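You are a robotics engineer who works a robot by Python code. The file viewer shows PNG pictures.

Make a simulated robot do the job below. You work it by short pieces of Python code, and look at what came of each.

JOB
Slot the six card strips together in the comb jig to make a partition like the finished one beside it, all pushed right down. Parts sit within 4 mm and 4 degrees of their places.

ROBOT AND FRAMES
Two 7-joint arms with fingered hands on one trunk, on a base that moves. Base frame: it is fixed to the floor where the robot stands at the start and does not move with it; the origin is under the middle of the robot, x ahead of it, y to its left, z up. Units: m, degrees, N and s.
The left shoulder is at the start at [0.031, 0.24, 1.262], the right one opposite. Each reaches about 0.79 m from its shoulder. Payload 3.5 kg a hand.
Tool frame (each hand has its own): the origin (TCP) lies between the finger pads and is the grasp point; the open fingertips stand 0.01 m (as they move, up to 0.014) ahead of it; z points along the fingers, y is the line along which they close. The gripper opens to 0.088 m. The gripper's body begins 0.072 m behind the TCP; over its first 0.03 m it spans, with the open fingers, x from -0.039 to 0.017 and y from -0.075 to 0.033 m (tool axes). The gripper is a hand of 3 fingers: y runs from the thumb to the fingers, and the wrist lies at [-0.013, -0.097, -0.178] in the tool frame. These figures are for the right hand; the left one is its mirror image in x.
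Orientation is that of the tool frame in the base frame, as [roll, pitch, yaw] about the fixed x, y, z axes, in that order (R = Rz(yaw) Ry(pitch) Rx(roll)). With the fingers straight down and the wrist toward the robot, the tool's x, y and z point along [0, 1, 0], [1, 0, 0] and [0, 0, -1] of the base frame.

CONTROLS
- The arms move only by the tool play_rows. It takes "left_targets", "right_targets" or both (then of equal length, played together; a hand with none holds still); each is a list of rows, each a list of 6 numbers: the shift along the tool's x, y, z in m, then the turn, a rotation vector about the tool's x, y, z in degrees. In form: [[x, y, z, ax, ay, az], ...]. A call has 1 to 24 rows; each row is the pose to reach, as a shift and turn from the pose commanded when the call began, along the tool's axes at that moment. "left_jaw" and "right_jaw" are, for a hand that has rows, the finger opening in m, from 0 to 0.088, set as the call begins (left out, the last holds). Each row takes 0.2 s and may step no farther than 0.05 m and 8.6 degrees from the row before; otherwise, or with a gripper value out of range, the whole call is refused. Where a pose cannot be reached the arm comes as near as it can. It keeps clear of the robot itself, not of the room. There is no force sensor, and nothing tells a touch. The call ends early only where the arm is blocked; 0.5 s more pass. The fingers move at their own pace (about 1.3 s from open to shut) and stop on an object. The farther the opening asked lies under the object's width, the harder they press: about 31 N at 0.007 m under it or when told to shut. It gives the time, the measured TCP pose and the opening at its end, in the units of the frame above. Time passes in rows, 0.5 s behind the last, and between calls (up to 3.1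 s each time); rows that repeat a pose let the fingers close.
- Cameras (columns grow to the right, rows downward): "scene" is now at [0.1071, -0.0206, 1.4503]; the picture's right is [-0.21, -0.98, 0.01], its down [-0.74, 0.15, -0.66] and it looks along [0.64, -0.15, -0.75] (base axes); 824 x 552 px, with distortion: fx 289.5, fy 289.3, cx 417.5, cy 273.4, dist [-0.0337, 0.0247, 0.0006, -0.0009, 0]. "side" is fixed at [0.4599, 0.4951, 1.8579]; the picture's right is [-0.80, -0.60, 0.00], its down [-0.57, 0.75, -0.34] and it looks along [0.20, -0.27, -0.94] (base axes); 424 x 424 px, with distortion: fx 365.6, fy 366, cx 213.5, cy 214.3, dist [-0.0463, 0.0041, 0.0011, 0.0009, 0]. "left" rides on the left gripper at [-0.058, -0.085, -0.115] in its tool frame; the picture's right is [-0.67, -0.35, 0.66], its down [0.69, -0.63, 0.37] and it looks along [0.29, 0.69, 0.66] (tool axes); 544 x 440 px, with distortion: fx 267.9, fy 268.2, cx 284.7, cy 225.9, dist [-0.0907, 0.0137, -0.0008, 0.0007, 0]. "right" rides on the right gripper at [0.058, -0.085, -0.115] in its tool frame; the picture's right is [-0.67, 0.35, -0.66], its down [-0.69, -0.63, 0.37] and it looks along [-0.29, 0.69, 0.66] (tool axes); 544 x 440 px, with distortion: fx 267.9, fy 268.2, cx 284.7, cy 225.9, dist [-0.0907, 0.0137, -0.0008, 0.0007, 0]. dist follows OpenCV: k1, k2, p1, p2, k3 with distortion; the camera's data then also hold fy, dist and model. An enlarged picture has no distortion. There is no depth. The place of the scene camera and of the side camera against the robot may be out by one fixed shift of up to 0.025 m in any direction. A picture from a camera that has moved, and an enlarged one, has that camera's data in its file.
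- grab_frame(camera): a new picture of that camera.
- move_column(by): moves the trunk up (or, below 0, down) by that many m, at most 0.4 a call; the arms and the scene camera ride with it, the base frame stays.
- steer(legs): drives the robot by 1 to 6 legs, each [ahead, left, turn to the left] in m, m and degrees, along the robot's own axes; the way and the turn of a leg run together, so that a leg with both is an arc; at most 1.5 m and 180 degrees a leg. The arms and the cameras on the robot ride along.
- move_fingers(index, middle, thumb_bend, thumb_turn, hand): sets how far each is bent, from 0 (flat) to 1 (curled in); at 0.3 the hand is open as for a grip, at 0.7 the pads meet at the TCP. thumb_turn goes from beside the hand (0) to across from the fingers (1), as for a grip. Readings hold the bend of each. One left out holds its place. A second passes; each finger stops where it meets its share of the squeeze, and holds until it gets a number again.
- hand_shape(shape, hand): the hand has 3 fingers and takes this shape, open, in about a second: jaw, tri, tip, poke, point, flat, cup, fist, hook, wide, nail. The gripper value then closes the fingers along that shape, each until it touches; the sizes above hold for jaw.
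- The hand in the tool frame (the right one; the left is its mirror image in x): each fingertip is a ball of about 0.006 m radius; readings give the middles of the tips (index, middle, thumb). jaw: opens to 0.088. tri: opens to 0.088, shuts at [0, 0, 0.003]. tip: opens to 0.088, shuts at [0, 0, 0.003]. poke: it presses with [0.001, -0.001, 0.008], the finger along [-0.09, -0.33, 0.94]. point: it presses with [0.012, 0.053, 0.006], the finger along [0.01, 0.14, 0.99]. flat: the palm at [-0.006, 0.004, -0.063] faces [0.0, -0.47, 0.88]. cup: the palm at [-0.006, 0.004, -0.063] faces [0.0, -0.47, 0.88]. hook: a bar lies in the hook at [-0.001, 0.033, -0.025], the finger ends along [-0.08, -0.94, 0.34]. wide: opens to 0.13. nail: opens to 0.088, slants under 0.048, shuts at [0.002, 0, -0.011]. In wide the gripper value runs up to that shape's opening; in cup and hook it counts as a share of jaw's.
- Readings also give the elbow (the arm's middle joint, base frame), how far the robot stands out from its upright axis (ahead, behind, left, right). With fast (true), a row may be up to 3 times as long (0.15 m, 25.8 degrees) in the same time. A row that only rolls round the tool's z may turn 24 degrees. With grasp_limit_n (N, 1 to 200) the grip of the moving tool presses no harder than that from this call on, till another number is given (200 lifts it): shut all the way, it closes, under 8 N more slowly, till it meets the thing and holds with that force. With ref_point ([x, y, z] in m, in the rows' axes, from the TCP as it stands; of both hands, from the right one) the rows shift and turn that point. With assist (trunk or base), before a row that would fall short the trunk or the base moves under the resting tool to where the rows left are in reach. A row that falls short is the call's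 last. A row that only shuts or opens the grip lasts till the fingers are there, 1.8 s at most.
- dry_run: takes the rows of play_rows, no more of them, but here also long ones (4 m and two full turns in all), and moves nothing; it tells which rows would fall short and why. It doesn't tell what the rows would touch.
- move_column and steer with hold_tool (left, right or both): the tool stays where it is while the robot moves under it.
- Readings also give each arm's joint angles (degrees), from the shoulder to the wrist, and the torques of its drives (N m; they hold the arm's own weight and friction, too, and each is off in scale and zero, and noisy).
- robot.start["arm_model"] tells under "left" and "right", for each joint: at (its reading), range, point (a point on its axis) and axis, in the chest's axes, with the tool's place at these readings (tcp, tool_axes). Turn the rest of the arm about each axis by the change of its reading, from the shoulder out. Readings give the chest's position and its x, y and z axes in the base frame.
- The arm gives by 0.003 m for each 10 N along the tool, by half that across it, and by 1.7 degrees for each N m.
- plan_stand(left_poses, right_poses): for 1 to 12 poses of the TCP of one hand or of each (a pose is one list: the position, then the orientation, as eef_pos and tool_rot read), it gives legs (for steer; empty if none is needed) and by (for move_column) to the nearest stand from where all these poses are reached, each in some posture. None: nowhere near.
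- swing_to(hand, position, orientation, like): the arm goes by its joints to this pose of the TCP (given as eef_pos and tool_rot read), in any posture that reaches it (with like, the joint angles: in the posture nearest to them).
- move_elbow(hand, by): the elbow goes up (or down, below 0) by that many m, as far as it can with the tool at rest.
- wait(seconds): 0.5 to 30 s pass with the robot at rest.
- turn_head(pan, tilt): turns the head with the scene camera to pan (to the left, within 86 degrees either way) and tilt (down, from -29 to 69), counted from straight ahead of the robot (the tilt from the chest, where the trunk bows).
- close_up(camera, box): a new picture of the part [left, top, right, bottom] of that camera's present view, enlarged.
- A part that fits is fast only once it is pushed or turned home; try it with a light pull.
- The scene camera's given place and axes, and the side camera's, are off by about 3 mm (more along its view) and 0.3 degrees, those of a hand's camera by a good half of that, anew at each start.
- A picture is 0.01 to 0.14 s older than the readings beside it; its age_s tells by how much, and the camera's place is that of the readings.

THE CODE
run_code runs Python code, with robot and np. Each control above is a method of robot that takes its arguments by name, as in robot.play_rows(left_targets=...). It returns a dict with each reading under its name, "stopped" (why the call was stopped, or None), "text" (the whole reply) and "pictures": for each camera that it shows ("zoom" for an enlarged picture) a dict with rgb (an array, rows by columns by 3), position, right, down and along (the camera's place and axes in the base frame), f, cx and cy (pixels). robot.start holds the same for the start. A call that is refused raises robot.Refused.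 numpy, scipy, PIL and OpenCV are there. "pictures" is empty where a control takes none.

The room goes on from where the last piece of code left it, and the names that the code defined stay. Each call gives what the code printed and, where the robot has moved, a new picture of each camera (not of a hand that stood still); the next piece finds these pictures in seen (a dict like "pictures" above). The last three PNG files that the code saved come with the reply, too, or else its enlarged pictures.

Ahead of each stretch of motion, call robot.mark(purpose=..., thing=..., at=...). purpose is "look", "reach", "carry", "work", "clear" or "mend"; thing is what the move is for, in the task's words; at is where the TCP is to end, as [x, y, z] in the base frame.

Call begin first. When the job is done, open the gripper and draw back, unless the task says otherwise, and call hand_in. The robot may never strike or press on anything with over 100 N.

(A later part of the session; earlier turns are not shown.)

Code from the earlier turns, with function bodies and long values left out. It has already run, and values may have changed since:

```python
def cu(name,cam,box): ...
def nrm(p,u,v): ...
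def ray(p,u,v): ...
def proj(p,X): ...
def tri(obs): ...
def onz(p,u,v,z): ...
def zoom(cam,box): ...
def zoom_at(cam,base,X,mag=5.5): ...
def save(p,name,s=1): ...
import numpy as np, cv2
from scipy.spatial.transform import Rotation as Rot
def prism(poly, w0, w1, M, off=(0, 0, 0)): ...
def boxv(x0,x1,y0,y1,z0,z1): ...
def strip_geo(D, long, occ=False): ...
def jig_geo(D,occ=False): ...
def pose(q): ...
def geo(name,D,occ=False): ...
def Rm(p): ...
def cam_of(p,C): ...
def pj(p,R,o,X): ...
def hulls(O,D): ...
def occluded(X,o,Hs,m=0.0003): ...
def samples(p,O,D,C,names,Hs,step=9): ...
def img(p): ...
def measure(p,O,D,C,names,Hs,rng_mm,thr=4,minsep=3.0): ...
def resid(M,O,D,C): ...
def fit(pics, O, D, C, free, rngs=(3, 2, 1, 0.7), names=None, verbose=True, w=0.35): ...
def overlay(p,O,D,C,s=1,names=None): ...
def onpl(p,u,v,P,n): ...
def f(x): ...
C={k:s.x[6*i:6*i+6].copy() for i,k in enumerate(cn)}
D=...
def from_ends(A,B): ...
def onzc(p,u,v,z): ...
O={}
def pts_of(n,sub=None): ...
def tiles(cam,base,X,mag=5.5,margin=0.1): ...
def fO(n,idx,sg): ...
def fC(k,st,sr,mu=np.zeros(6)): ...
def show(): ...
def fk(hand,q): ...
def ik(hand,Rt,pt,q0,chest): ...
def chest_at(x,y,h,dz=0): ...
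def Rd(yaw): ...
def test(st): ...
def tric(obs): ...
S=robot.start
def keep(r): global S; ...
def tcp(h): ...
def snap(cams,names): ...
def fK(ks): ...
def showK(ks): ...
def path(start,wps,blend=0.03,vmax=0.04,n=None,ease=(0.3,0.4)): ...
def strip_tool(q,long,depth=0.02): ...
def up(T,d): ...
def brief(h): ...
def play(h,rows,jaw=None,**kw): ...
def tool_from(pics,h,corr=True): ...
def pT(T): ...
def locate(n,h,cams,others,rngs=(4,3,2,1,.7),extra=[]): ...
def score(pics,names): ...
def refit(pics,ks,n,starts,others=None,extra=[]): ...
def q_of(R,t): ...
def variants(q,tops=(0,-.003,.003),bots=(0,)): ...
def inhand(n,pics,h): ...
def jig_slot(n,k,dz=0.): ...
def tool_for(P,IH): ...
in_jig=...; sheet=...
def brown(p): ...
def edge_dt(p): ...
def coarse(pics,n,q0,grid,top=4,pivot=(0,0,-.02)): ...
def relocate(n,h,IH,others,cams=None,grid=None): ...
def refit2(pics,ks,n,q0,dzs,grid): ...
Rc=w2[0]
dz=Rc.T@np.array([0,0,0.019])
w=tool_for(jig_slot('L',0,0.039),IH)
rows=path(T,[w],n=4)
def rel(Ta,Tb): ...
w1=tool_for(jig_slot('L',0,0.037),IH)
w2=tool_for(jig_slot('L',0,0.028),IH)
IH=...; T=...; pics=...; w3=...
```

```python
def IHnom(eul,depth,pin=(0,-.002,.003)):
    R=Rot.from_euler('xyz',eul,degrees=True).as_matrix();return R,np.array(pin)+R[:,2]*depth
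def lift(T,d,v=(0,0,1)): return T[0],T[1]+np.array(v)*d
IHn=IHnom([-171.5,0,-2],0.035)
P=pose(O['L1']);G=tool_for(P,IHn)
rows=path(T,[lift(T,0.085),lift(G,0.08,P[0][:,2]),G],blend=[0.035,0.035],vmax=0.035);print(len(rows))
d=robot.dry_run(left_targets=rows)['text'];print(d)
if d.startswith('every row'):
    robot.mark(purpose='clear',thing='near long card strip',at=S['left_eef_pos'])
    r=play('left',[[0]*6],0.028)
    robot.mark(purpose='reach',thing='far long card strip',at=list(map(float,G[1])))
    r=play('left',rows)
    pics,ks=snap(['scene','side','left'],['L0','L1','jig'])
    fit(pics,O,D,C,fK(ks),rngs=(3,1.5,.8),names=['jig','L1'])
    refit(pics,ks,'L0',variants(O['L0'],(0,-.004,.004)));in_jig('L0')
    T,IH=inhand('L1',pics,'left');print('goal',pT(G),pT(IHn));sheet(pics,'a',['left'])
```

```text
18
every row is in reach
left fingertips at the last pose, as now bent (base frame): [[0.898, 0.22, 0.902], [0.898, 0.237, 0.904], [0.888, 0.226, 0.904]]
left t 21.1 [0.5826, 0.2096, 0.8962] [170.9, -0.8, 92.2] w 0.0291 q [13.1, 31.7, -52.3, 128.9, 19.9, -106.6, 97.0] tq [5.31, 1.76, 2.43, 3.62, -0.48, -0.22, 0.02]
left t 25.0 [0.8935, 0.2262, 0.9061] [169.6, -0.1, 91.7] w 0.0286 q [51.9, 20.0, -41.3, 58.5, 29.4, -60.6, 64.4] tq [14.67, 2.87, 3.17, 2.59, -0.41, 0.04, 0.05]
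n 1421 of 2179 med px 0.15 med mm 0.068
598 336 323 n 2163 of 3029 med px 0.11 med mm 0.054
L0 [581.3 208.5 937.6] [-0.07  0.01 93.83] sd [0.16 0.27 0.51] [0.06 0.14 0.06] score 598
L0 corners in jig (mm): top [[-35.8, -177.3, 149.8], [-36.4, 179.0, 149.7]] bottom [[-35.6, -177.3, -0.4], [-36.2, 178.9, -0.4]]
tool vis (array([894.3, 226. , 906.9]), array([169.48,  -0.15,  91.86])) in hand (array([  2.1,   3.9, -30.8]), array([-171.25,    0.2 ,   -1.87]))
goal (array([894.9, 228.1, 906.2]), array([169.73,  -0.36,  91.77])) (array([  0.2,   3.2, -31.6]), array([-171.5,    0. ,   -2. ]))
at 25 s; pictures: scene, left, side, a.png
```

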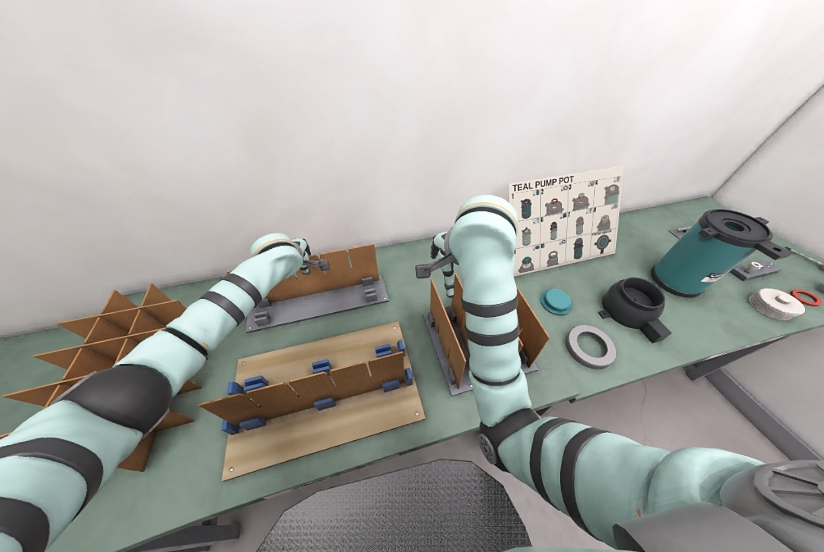

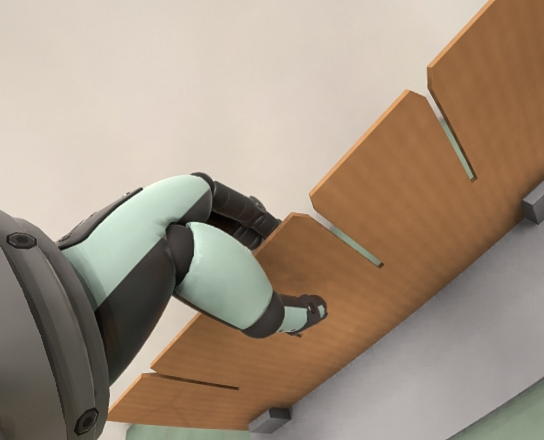

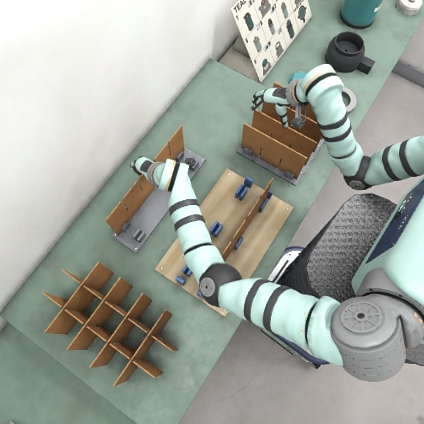

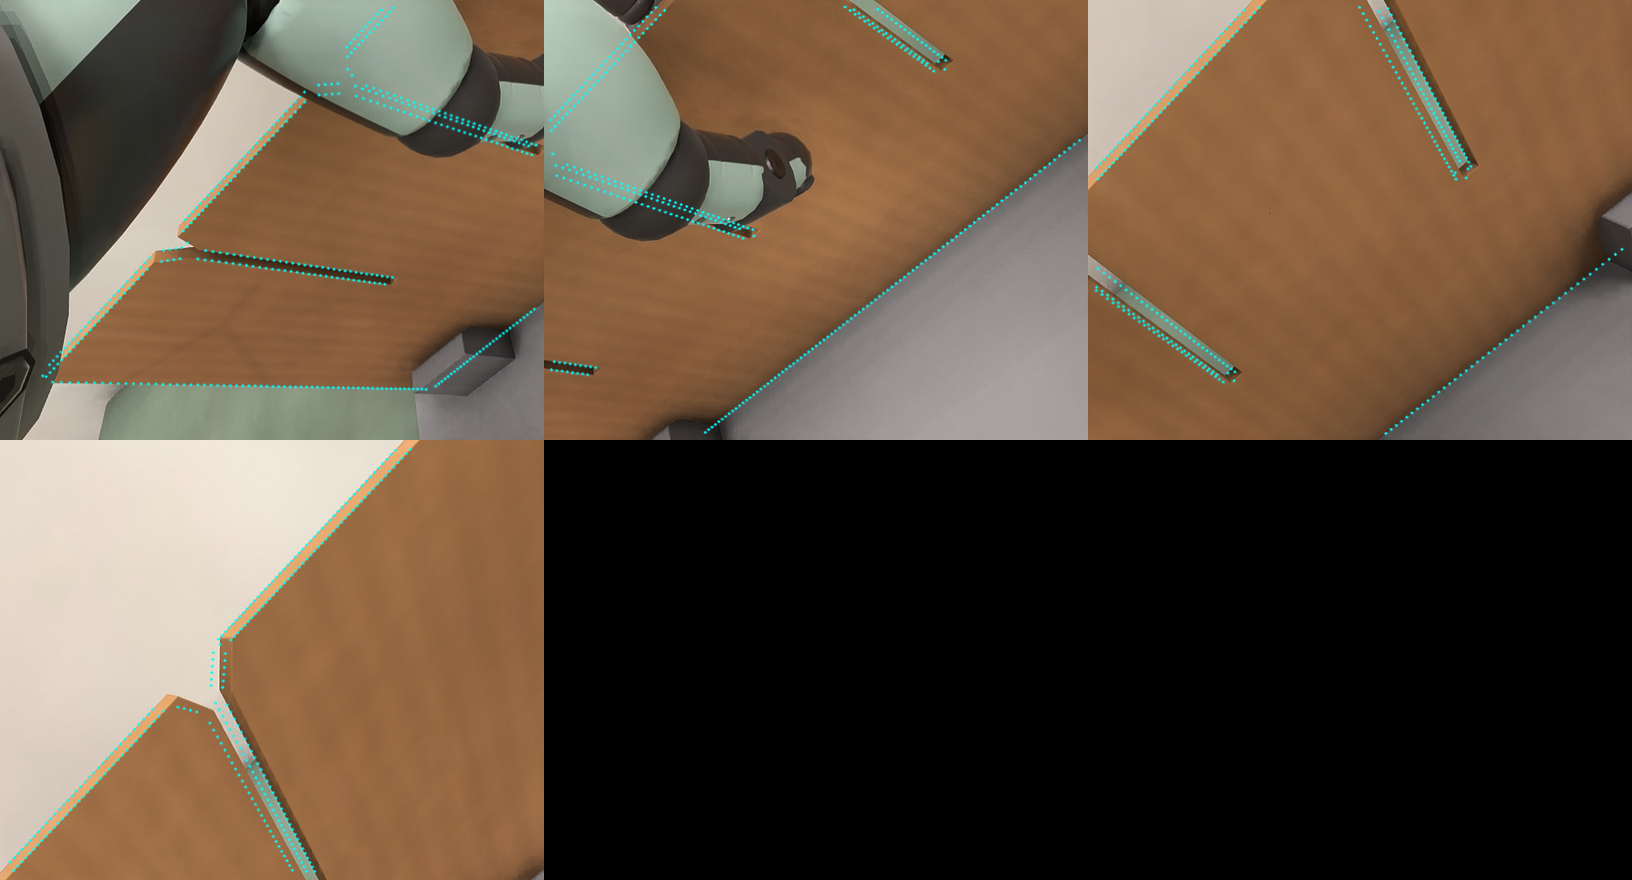

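```python
robot.mark(purpose='reach',thing='far long card strip',at=S['left_eef_pos'])
r=play('left',[[0]*6],0.0,grasp_limit_n=20);print(S['left_fingertips'])
T=tcp('left');Rs,ts=pose(O['L1']);IH=(IHn[0],T[0].T@(ts-T[1]));print(pT(IH))
IH=(IHn[0],np.array([0.0005,0.0032,-0.0312]))
w1=lift(T,0.075,Rs[:,2]);w2=tool_for(jig_slot('L',1,0.07),IH);w3=tool_for(jig_slot('L',1,0.047),IH)
rows=path(T,[w1,w2,w3],blend=[0.035,0.03],vmax=0.028,ease=(.3,.5));print(len(rows))
d=robot.dry_run(left_targets=rows)['text'];print(d)
if d.startswith('every row'):
    robot.mark(purpose='carry',thing='far long card strip',at=list(map(float,w3[1])))
    r=play('left',rows);print(pT(w3),S['left_fingertips'])
    pics,T,IH=relocate('L1','left',IH,['L0','jig']);sheet(pics,'a',['left'])
```

```text
left t 26.7 [0.8948, 0.2261, 0.9049] [169.6, -0.2, 91.7] w 0.0005 q [52.0, 20.0, -41.4, 58.3, 29.4, -60.4, 64.3] tq [14.66, 2.89, 3.35, 2.75, -0.36, -0.01, 0.03]
[[-0.0049, 0.0036, 0.002], [0.0092, 0.0045, 0.0033], [0.0008, -0.0057, 0.0028]]
(array([  2.1,   3.6, -32.9]), array([-171.5,    0. ,   -2. ]))
16
every row is in reach
left fingertips at the last pose, as now bent (base frame): [[0.659, 0.207, 0.953], [0.658, 0.221, 0.952], [0.649, 0.212, 0.952]]
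left t 30.3 [0.6551, 0.212, 0.954] [171.4, -0.6, 91.7] w 0.0 q [22.4, 27.3, -39.7, 124.9, 34.9, -112.2, 89.4] tq [8.18, 1.27, 2.93, 3.04, -0.42, -0.14, 0.0]
(array([654.7, 212.1, 953.6]), array([171.51,  -0.3 ,  91.76])) [[-0.0036, 0.0051, 0.0026], [0.0083, 0.0032, 0.0026], [-0.0009, -0.0061, 0.0024]]
coarse [([-6.0, 0.0, 3.9999999999999982, 1.5], 283), ([-6.0, 0.0, 3.9999999999999982, -1.5], 275), ([-6.0, 0.0, 3.9999999999999982, 0.0], 274)]
133 127 162 n 1759 of 3380 med px 0.2 med mm 0.08
L1 [650.8 214.3 987.2] [-4.82  1.09 99.02] sd [0.17 0.21 0.32] [0.12 0.12 0.1 ] score 184
tool vis (array([654.6, 213.2, 954.9]), array([171.35,  -0.63,  91.75])) in hand (array([  1.5,   1.2, -32.4]), array([-176.16,   -0.61,   -7.44]))
L1 corners in jig (mm): top [[50.1, -175.3, 202.7], [17.3, 179.4, 195.9]] bottom [[62.9, -176.9, 53.2], [30.1, 177.8, 46.4]]
at 30 s; pictures: scene, left, side, a.png
```

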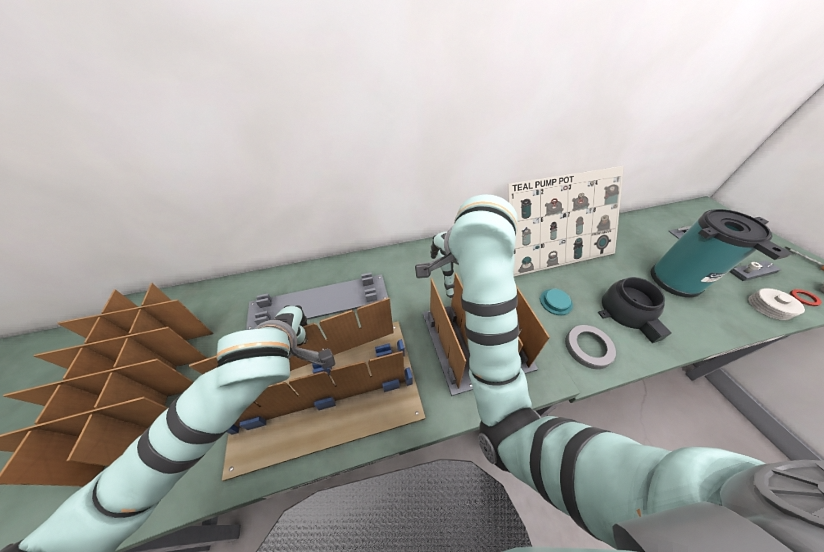

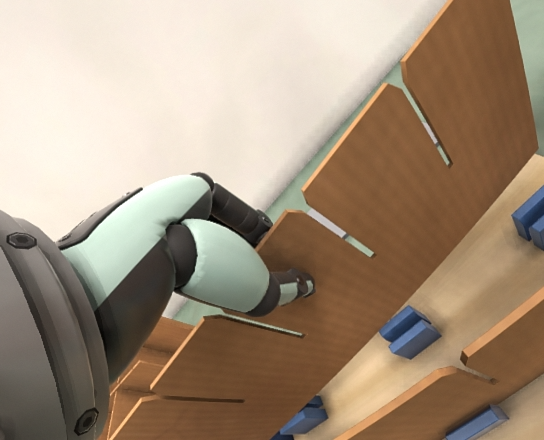

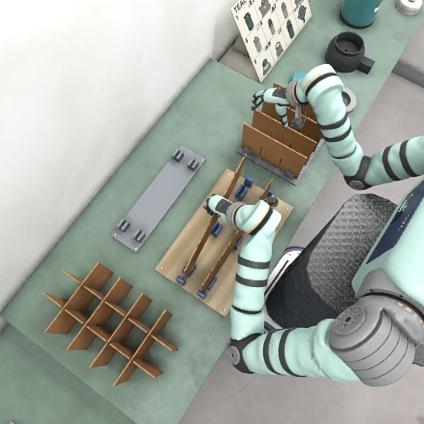

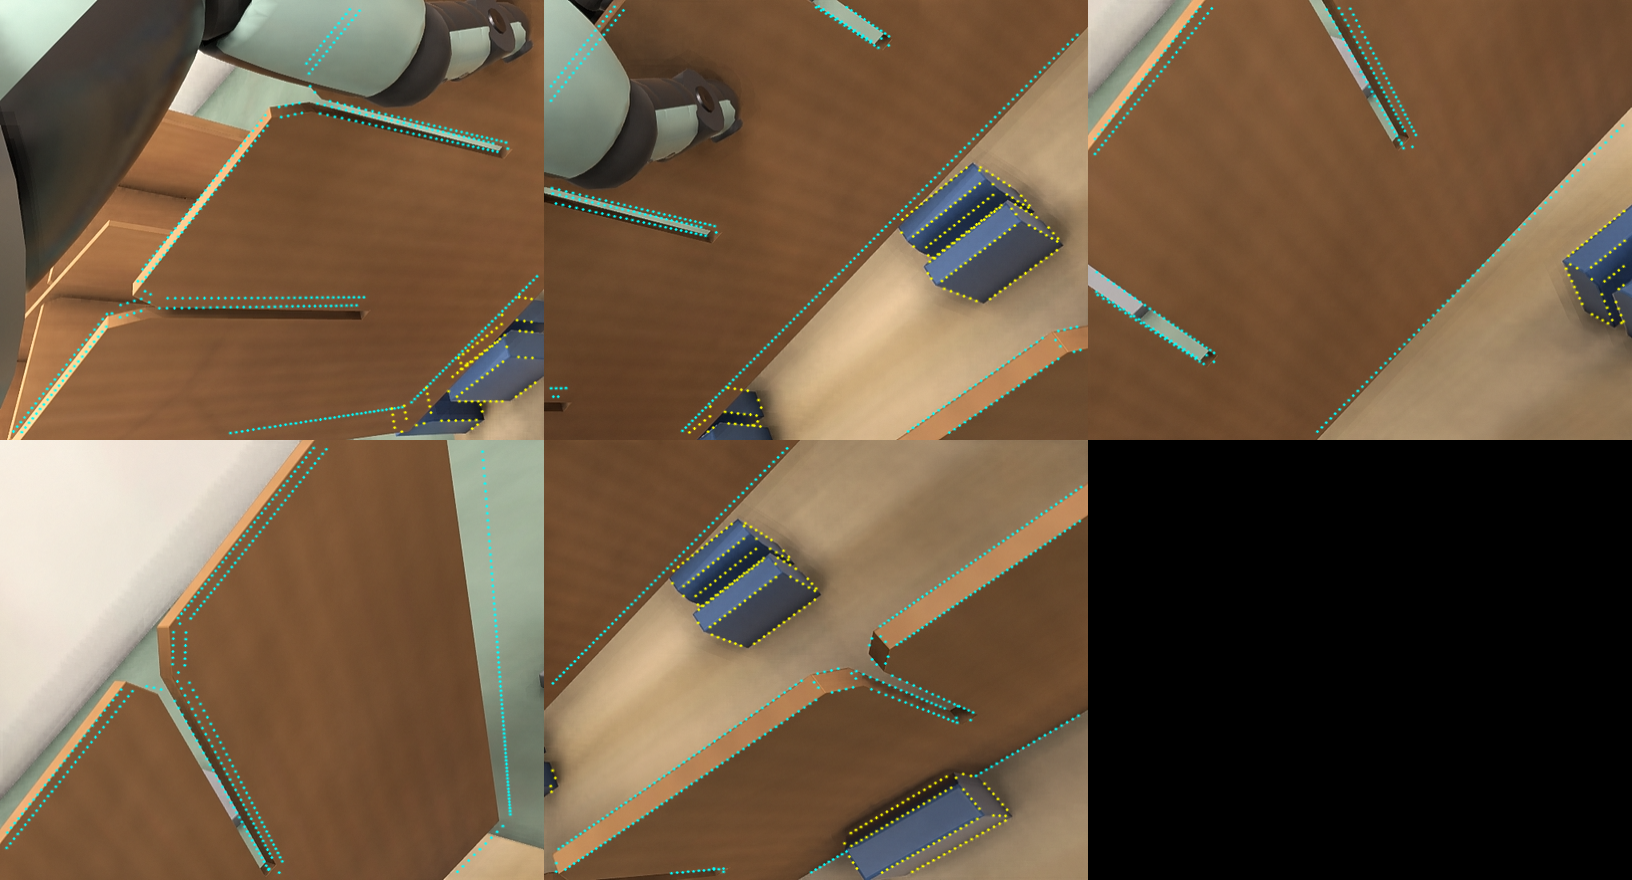

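```python
WIDE=[np.arange(-12,12.1,1),[-1,0,1],np.arange(-12,12.1,1),[-2,0,2]]
ks=sorted({p['keys'][1] for p in pics})
q0=q_of(T[0]@IHn[0],T[1]+T[0]@[.001,.003,-.032])
st=coarse(pics,'L1',q0,WIDE,pivot=(0,0,-.035));refit(pics,ks,'L1',st);T,IH=inhand('L1',pics,'left');in_jig('L1');sheet(pics,'a',['left'])
```

```text
coarse [([-2.0, 1.0, 7.0, -2.0], 501), ([-3.0, 1.0, 7.0, 0.0], 493), ([-3.0, 1.0, 7.0, -2.0], 484), ([-2.0, 1.0, 7.0, 0.0], 475)]
1164 1164 1164 1164 n 2447 of 3273 med px 0.12 med mm 0.044
L1 [651.8 214.3 987.5] [ -3.3    0.78 100.76] sd [0.1  0.15 0.25] [0.04 0.07 0.04] score 1167
tool vis (array([654.6, 213.3, 954.9]), array([171.36,  -0.61,  91.74])) in hand (array([  1.4,   2.2, -32.7]), array([-174.67,   -0.02,   -9.13]))
L1 corners in jig (mm): top [[56.5, -174.8, 202.2], [13.0, 178.8, 197.3]] bottom [[65.3, -175.8, 52.3], [21.8, 177.8, 47.4]]
at 30 s; pictures: a.png
```

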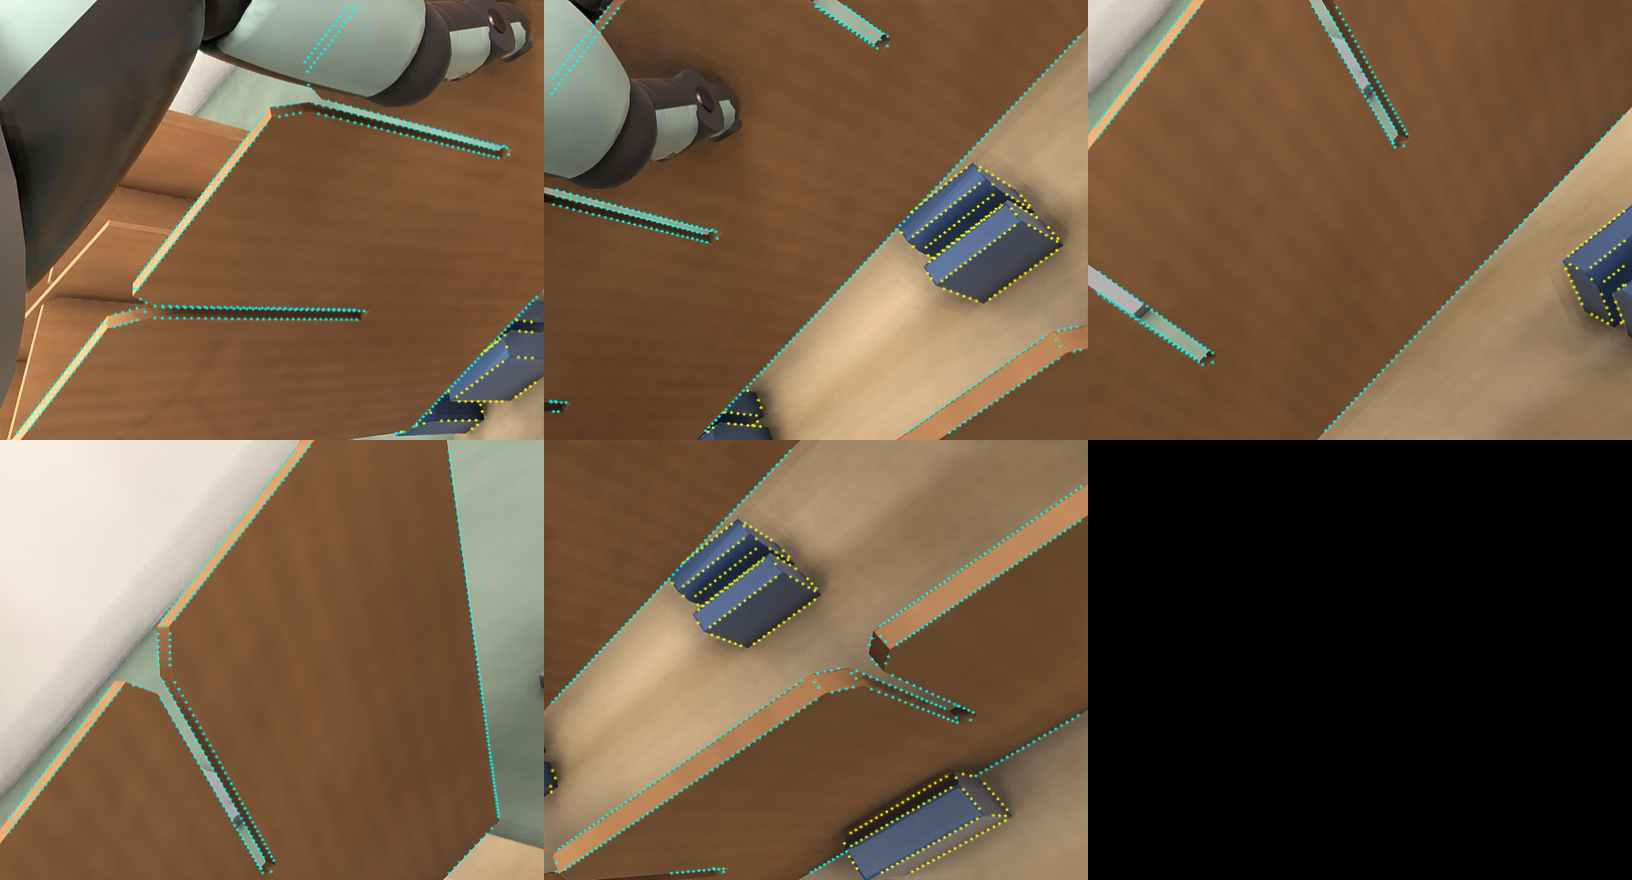

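```python
def slot(n,k,dz,dy=0.0005):
    R,t=jig_slot(n,k,dz);return R,t+pose(O['jig'])[0]@[0,dy,0]
w=tool_for(slot('L',1,0.044),IH)
rows=path(T,[w],n=7,ease=(.5,.5))
d=robot.dry_run(left_targets=rows)['text'];print(d,pT(w))
if d.startswith('every row'):
    robot.mark(purpose='carry',thing='far long card strip',at=list(map(float,w[1])))
    r=play('left',rows);print(S['left_fingertips'])
    pics,T,IH=relocate('L1','left',IH,['L0','jig']);save(np.zeros((8,8,3),np.uint8),'nil')
```

```text
every row is in reach
left fingertips at the last pose, as now bent (base frame): [[0.658, 0.206, 0.946], [0.658, 0.219, 0.946], [0.648, 0.21, 0.946]] (array([653.9, 211.9, 949.2]), array([174.74,  -0.87,  84.65]))
left t 31.9 [0.6533, 0.2106, 0.9509] [174.8, -0.7, 84.9] w 0.0 q [23.8, 30.4, -39.1, 124.1, 41.2, -107.5, 83.1] tq [8.37, 1.81, 3.3, 2.8, -0.33, -0.21, 0.05]
[[-0.0053, 0.0051, 0.0037], [0.0083, 0.0032, 0.0026], [-0.0005, -0.0052, 0.0027]]
coarse [([1.5, -1.0, 0.7999999999999989, 0.0], 543), ([2.25, -1.0, 0.7999999999999989, 0.0], 540), ([1.5, 0.0, 0.7999999999999989, 0.0], 533)]
1244 1243 1243 n 2689 of 3427 med px 0.13 med mm 0.047
L1 [654.3 212.6 981.9] [ 1.55 -0.71 95.07] sd [0.09 0.13 0.21] [0.04 0.06 0.03] score 1247
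tool vis (array([653.8, 212.3, 949.1]), array([174.73,  -0.67,  84.99])) in hand (array([  0.7,   3.4, -32.6]), array([-173.14,    0.97,  -10.03]))
L1 corners in jig (mm): top [[41.1, -177.9, 191.8], [32.9, 178.3, 196.3]] bottom [[37.0, -176.1, 41.8], [28.8, 180.0, 46.2]]
at 32 s; pictures: scene, left, side, nil.png
```

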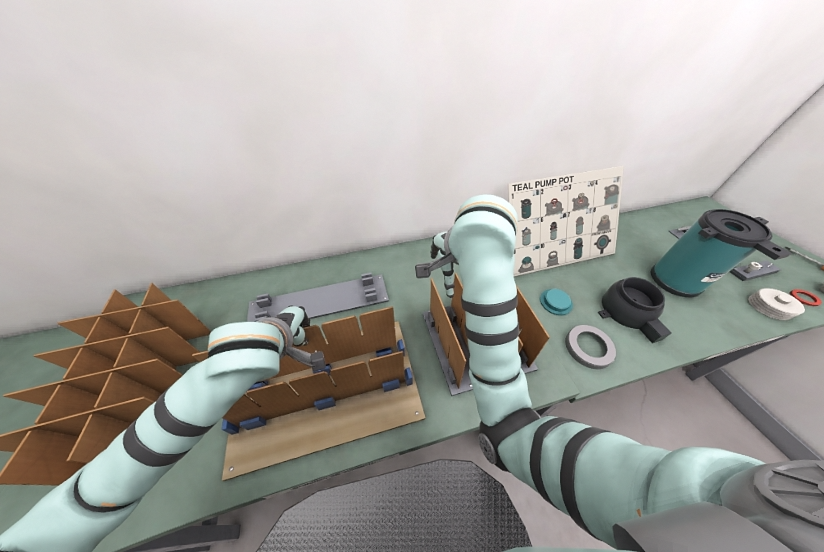

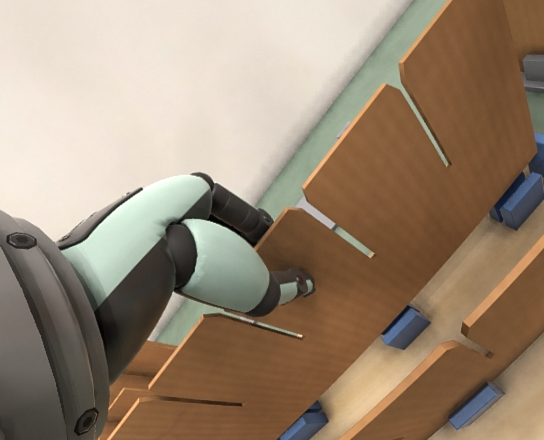

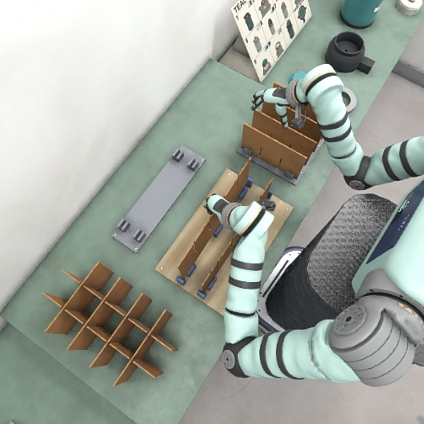

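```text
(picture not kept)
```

```python
pics,T,IH=relocate('L1','left',IH,['L0','jig']);sheet(pics,'a',['left'])
```

```text
coarse [([0.75, 0.0, -8.881784197001252e-16, 0.0], 605), ([0.0, 0.0, -8.881784197001252e-16, 0.0], 589), ([0.75, -1.0, -8.881784197001252e-16, 0.0], 584)]
1314 1315 1315 n 2928 of 3694 med px 0.13 med mm 0.047
L1 [654.2 212.6 981.9] [ 1.55 -0.71 95.06] sd [0.09 0.13 0.21] [0.04 0.06 0.03] score 1319
tool vis (array([653.8, 212.3, 949.1]), array([174.73,  -0.68,  84.98])) in hand (array([  0.7,   3.4, -32.6]), array([-173.14,    0.97,  -10.03]))
L1 corners in jig (mm): top [[41.1, -177.9, 191.9], [32.9, 178.3, 196.3]] bottom [[37.0, -176.1, 41.8], [28.8, 180.0, 46.2]]
at 32 s; pictures: a.png
```

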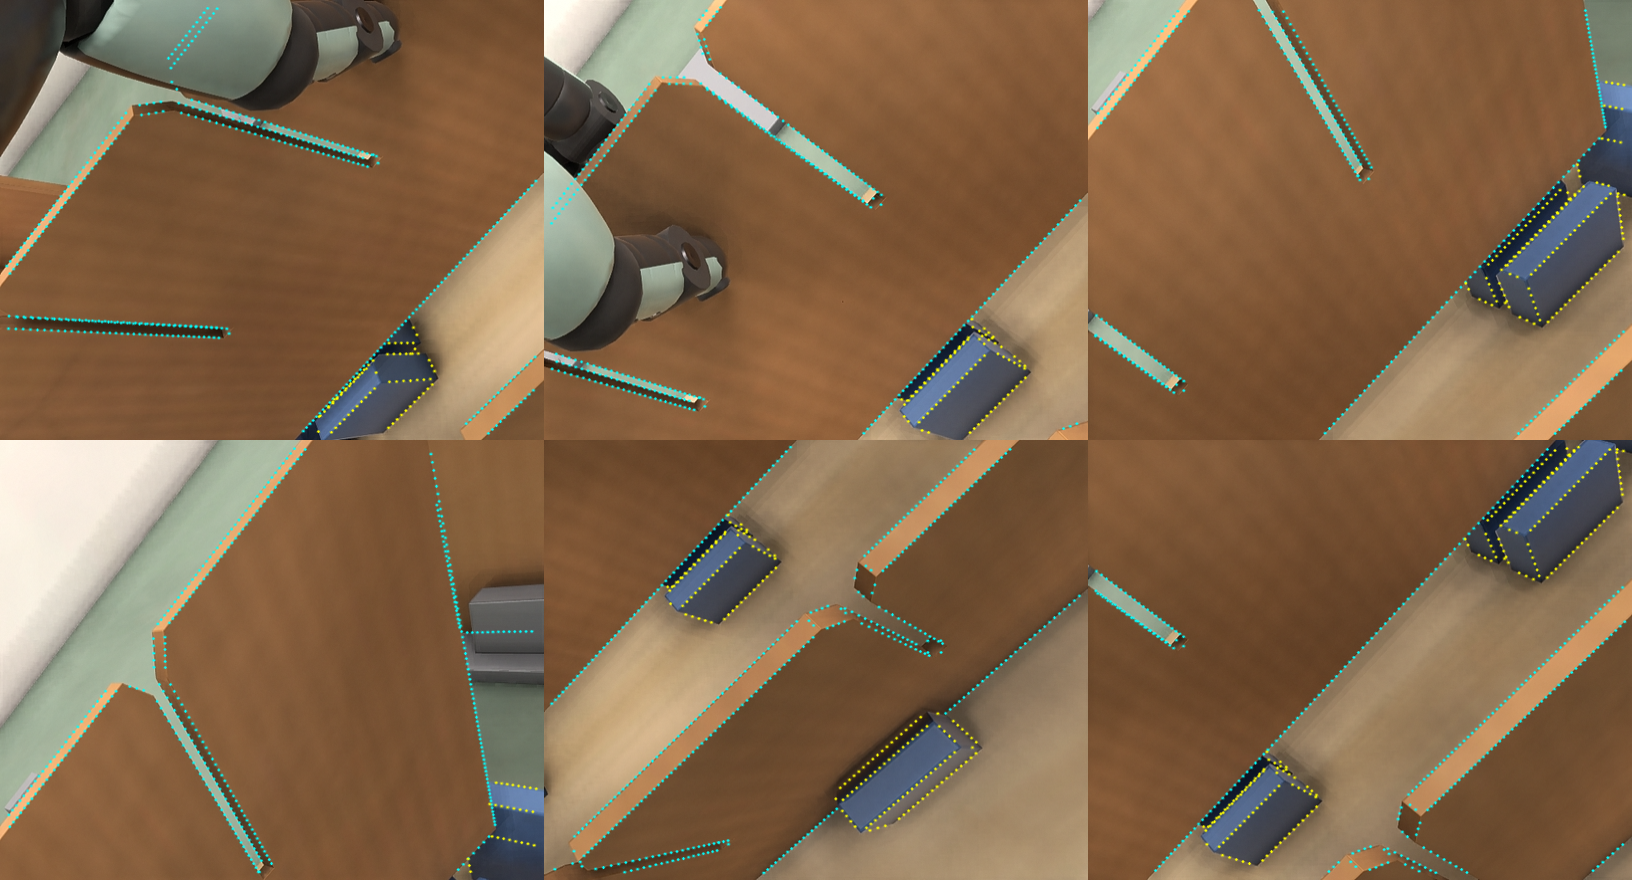

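```python
NARROW=[np.arange(-3,3.1,.75),[-1,0,1],np.arange(-3,3.1,.5),[-1.5,0,1.5]]
def corners(n):
    Rj,tj=pose(O['jig']);R,t=pose(O[n]);L=(D['LL'] if n[0]=='L' else D['LS'])/2
    return (np.array([[-L,0,0],[L,0,0],[-L,0,-D['H']],[L,0,-D['H']]])@R.T+t-tj)@Rj*1000
robot.mark(purpose='carry',thing='far long card strip',at=list(map(float,tool_for(slot('L',1,0),IH)[1])))
w=tool_for(slot('L',1,0.0405),IH)
r=play('left',path(T,[w],n=4));print(S['left_fingertips'])
pics,T,IH=relocate('L1','left',IH,['L0','jig'],grid=NARROW)
c=corners('L1')
if np.abs(c[2:,0]-36).max()<2.6:
    w1=tool_for(slot('L',1,0.038),IH);w2=tool_for(slot('L',1,0.028),IH)
    r=play('left',path(T,[w1,w2],blend=0.001,n=4))
    pics,T,IH=relocate('L1','left',IH,['L0','jig'],grid=NARROW)
    if corners('L1')[2:,2].max()<31:
        r=play('left',path(T,[tool_for(slot('L',1,-0.0007),IH)],n=6))
        pics,T,IH=relocate('L1','left',IH,['L0','jig'],grid=NARROW)
sheet(pics,'a',['left'])
```

```text
left t 32.8 [0.6519, 0.2107, 0.9456] [173.4, -0.1, 83.3] w 0.0 q [23.1, 32.0, -40.0, 124.5, 38.9, -102.9, 81.3] tq [7.72, 2.93, 3.21, 3.26, -0.44, -0.04, 0.01]
[[-0.0053, 0.0051, 0.0037], [0.0083, 0.0032, 0.0026], [-0.0005, -0.0052, 0.0027]]
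coarse [([0.75, 0.0, 0.0, 0.0], 520), ([0.75, 0.0, -0.5, 0.0], 513), ([0.0, 0.0, 0.0, 0.0], 510)]
1034 1033 1034 n 2481 of 3183 med px 0.15 med mm 0.056
L1 [653.1 212.5 978.7] [ 0.32  0.13 93.44] sd [0.1  0.13 0.22] [0.04 0.07 0.04] score 1098
tool vis (array([653.3, 211.8, 945.9]), array([173.4 ,  -0.09,  83.44])) in hand (array([  0.7,   3.4, -32.6]), array([-173.16,    0.92,   -9.95]))
L1 corners in jig (mm): top [[34.9, -178.0, 191.2], [36.8, 178.3, 190.4]] bottom [[34.0, -178.3, 41.1], [35.9, 177.9, 40.3]]
left t 33.9 [0.6537, 0.2114, 0.9332] [172.9, -0.1, 83.8] w 0.0 q [22.7, 32.8, -41.9, 123.2, 35.9, -99.6, 81.9] tq [7.32, 2.0, 3.32, 3.35, -0.44, -0.14, 0.02]
coarse [([0.0, 0.0, 0.0, 0.0], 526), ([0.0, 0.0, -0.5, 0.0], 524), ([0.75, 0.0, -0.5, 0.0], 513)]
1056 1060 1056 n 2370 of 3155 med px 0.16 med mm 0.054
L1 [653.7 213.  965.8] [-0.07  0.17 93.74] sd [0.1  0.12 0.24] [0.05 0.06 0.04] score 1106
tool vis (array([654.2, 212.3, 933.1]), array([172.88,  -0.07,  83.89])) in hand (array([  0.7,   3.5, -32.6]), array([-173.04,    0.97,   -9.81]))
L1 corners in jig (mm): top [[36.5, -177.5, 178.6], [36.5, 178.8, 177.5]] bottom [[36.7, -177.9, 28.4], [36.7, 178.3, 27.3]]
left t 35.4 [0.6528, 0.2107, 0.9053] [173.0, -0.4, 83.8] w 0.0 q [21.2, 32.9, -44.5, 119.6, 30.4, -93.6, 80.8] tq [5.71, 2.96, 2.38, 2.14, -0.15, -0.22, -0.04]
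coarse [([0.0, 0.0, 0.0, 0.0], 492), ([0.0, 1.0, -0.5, 0.0], 475), ([0.0, 0.0, -0.5, 0.0], 467)]
794 794 794 n 2069 of 2840 med px 0.14 med mm 0.044
L1 [652.5 212.9 937.7] [-0.33 -0.01 93.55] sd [0.13 0.1  0.26] [0.08 0.07 0.04] score 809
tool vis (array([653.1, 212.2, 904.8]), array([172.87,  -0.57,  83.86])) in hand (array([  1. ,   3.4, -32.7]), array([-173.2 ,    0.64,   -9.69]))
L1 corners in jig (mm): top [[34.7, -177.6, 149.8], [35.9, 178.7, 149.9]] bottom [[35.6, -177.5, -0.3], [36.8, 178.7, -0.3]]
at 35 s; pictures: scene, left, side, a.png
```

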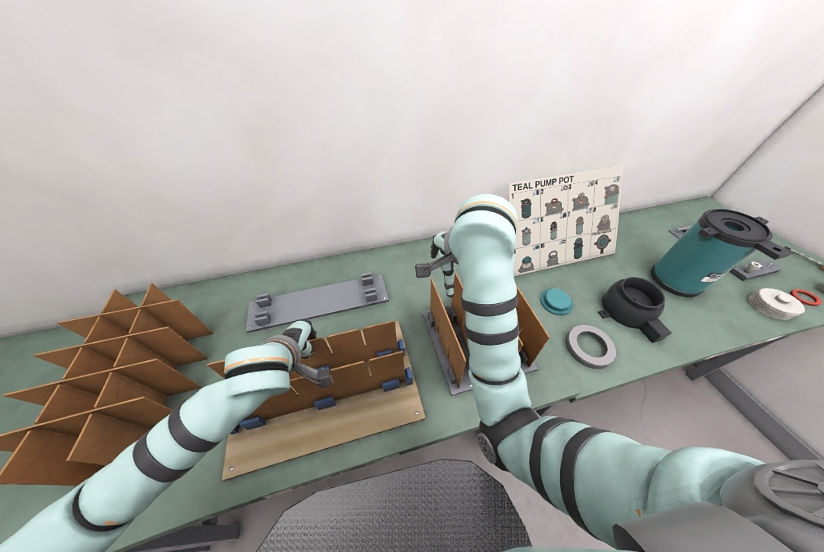

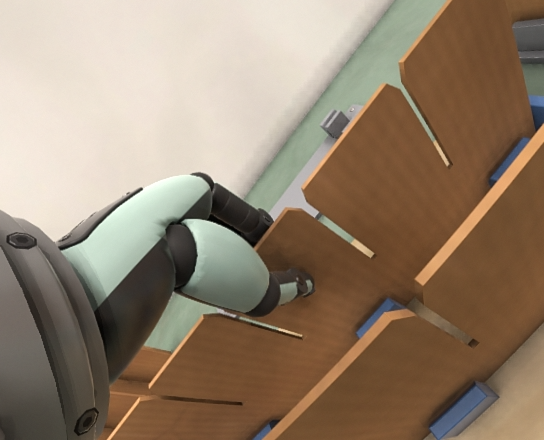

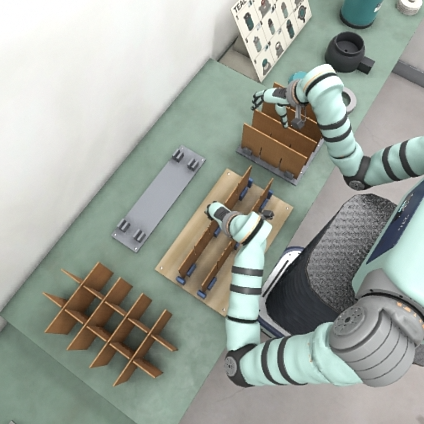

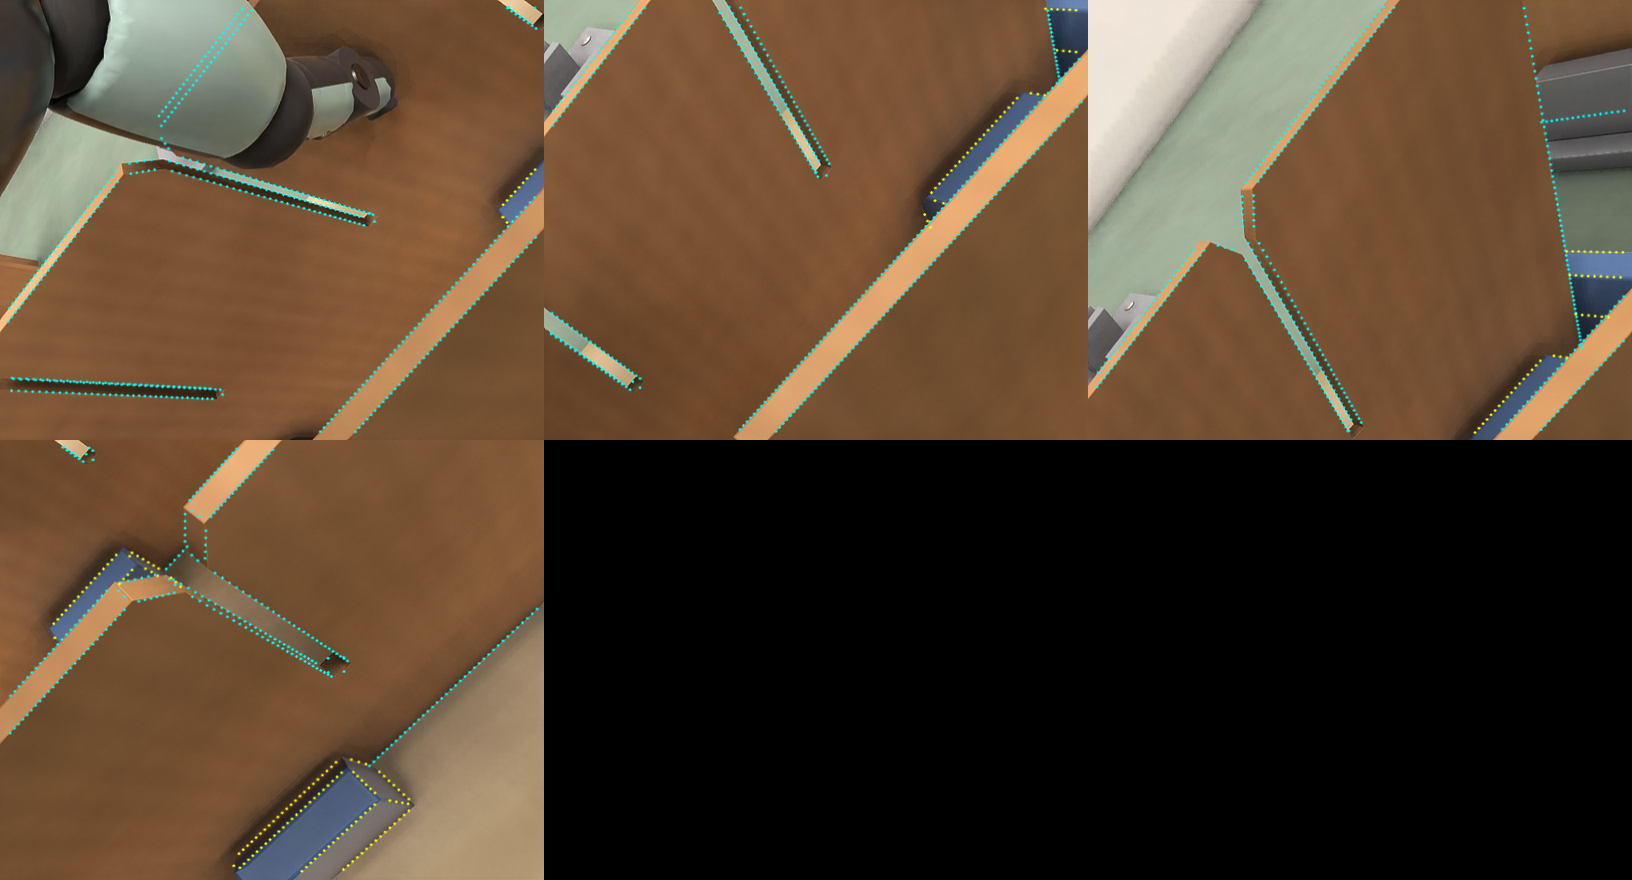

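```python
def IHr(tilt,yaw,depth,pin=(0,-.0015,.003)):
    R=Rot.from_euler('xyz',[tilt,0,yaw],degrees=True).as_matrix()@np.diag([-1,1,-1]);return R,np.array(pin)+R[:,2]*depth
IHs=IHr(6,3,0.029)
ch=(np.array(S['chest axes']).T,np.array(S['chest position']))
q=np.array(S['right_joint angles'])
for yaw in(120,150): q,e,el=ik('right',Rd(yaw),np.array((.66,-.1,1.0)),q,ch)
for nm,Tt in[('S0',tool_for(pose(O['S0']),IHs)),('k3 up',tool_for(slot('S',3,.17),IHs)),('k3',tool_for(slot('S',3,0),IHs)),('k0 up',tool_for(slot('S',0,.17),IHs)),('S3 up',lift(tool_for(pose(O['S3']),IHs),.1)),('S3',tool_for(pose(O['S3']),IHs))]:
    q,e,el=ik('right',*Tt,q,ch);print(nm,q.round(),round(e,1),el.round(2))
P=pose(O['S0']);G=tool_for(P,IHs);Tr=tcp('right')
rowsR=path(Tr,[lift(G,0.07,P[0][:,2]),G],blend=0.025,n=22,ease=(.2,.3))
park=(Rd(90),np.array([0.60,0.50,1.04]))
rowsL=path(T,[lift(T,0.11),park],blend=0.05,n=14);rowsL+=[rowsL[-1]]*(22-14)
d=robot.dry_run(left_targets=rowsL,right_targets=rowsR)['text'];print(d,np.abs(np.diff(np.array(rowsR),axis=0)).max(0))
```

```text
S0 [  25.    5.   10.   91.  109. -150.  -20.] 0.0 [ 0.41 -0.17  1.  ]
k3 up [  58.  -21.  -21.   74.   78. -111.    1.] 0.0 [0.48 0.01 1.11]
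k3 [ 44. -20. -30.  59.  65. -84. -27.] 0.0 [ 0.44 -0.01  1.06]
k0 up [  51.   24.  -31.  105.  112. -105.    5.] 0.0 [ 0.51 -0.21  1.1 ]
S3 up [  31.   52.   -6.   81.  142. -129.  -33.] 0.0 [ 0.41 -0.37  1.12]
S3 [  26.   42.   -4.   71.  127. -125.  -48.] 0.0 [ 0.41 -0.33  1.07]
every row is in reach
left fingertips at the last pose, as now bent (base frame): [[0.606, 0.494, 1.036], [0.605, 0.508, 1.036], [0.597, 0.498, 1.037]]
right fingertips at the last pose, as now bent (base frame): [[0.644, -0.027, 0.915], [0.658, -0.024, 0.914], [0.661, -0.124, 0.909]] [0.0008 0.0019 0.0232 0.2017 0.205  6.0202]
at 35 s; pictures: scene, side
```

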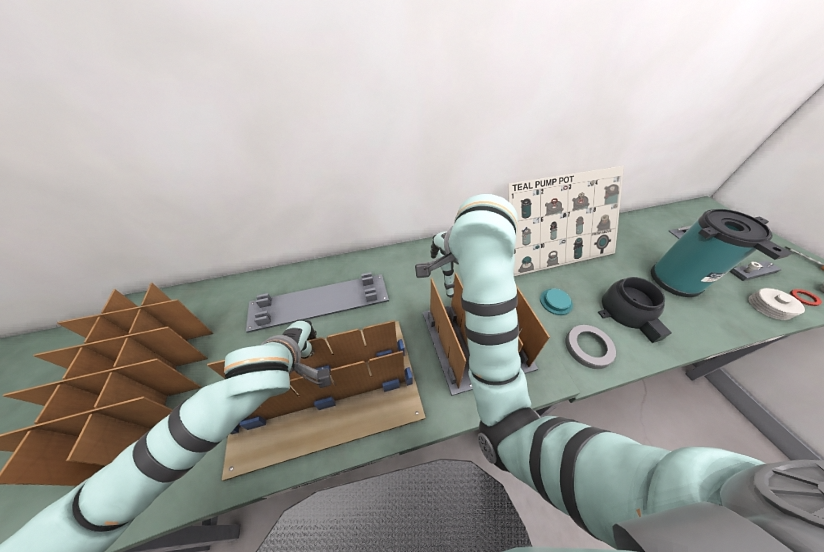

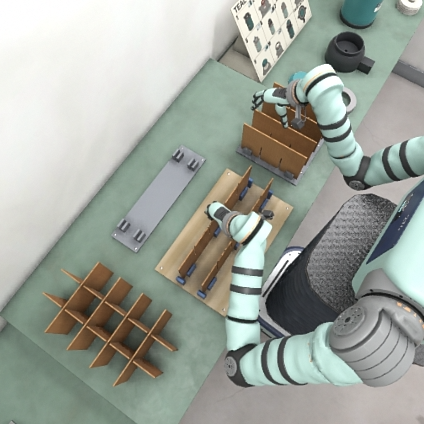

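```python
robot.mark(purpose='clear',thing='far long card strip',at=S['left_eef_pos'])
r=play('left',[[0]*6],0.028)
rowsR=path(Tr,[lift(G,0.07,P[0][:,2]),G],blend=0.025,n=19,ease=(.2,.3));rowsL=rowsL[:19]
robot.mark(purpose='reach',thing='first short card strip',at=list(map(float,G[1])))
r=keep(robot.play_rows(left_targets=rowsL,right_targets=rowsR,right_jaw=0.024));brief('left');brief('right');print(pT(G),S['right_fingertips'])
def fitcams(pics,ks,names):
    for k in ks:
        pp=[p for p in pics if p['keys'][1]==k]
        if not pp: continue
        best=None
        for d in ([np.zeros(3)]+([s*0.002*e for e in np.eye(3) for s in(1,-1)] if k[:4] in('left','righ') else [])):
            C[k]=np.r_[d,0,0,0]
            try: fit(pp,O,D,C,fK([k]),rngs=(2,1,.7),names=names,verbose=False)
            except ValueError: C[k]=np.zeros(6);continue
            s=score(pp,names)
            if best is None or s>best[0]*1.05: best=(s,C[k].copy())
        if best: C[k]=best[1]
pics,ks=snap(['scene','side','right'],['L0','L1','jig','S0','S1'])
fitcams(pics,ks,['jig','L0','S0','S1']);showK(ks)
refit(pics,ks,'L1',variants(O['L1'],(0,-.004,.004)));in_jig('L1')
T,IH=inhand('S0',pics,'right');print(pT(IHs));sheet(pics,'a',['right'])
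```

```text
left t 37.0 [0.6524, 0.2105, 0.9039] [173.0, -0.4, 83.8] w 0.0272 q [21.1, 33.0, -44.5, 119.5, 30.4, -93.4, 80.8] tq [7.46, 2.36, 3.21, 3.38, -0.42, -0.14, 0.03]
left t 41.8 [0.6021, 0.5005, 1.0392] [180.0, -0.1, 89.7] w 0.0271 q [-6.2, 58.1, 18.2, 127.9, 83.8, -96.6, 50.7] tq [3.55, 8.75, 4.35, 1.31, -0.21, 0.01, 0.01]
right t 41.8 [0.6546, -0.0743, 0.9144] [175.7, 0.0, -173.4] w 0.0222 q [24.3, 15.8, -0.9, 91.6, 109.2, -132.6, -24.6] tq [9.33, 2.62, 0.7, 4.32, 0.35, 0.29, 0.14]
(array([655.6, -73.2, 912. ]), array([ 175.82,    0.22, -173.27])) [[0.0041, 0.0175, 0.0033], [-0.009, 0.0184, 0.0031], [0.0, -0.0186, 0.0029]]
scene20 [ 0.38  0.29 -0.34] [ 0.   -0.02 -0.01]
side20 [ 0.   -0.    0.01] [ 0. -0. -0.]
right20 [ 3.    0.15 -1.07] [ 0.03 -0.03 -0.03]
622 302 313 n 3757 of 4627 med px 0.1 med mm 0.045
L1 [653.1 213.  937.7] [-0.08  0.03 93.56] sd [0.16 0.19 0.33] [0.09 0.11 0.05] score 630
L1 corners in jig (mm): top [[35.4, -177.5, 150.0], [36.5, 178.7, 149.8]] bottom [[35.6, -177.6, -0.1], [36.7, 178.7, -0.3]]
tool vis (array([656.1, -75.7, 912.6]), array([ 176.04,   -0.1 , -173.33])) in hand (array([  0.2,   3.9, -25.1]), array([ 174.24,    0.3 , -177.08]))
(array([ -0.2,   1.5, -25.8]), array([ 174.,    0., -177.]))
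at 42 s; pictures: scene, right, left, side, a.png
```

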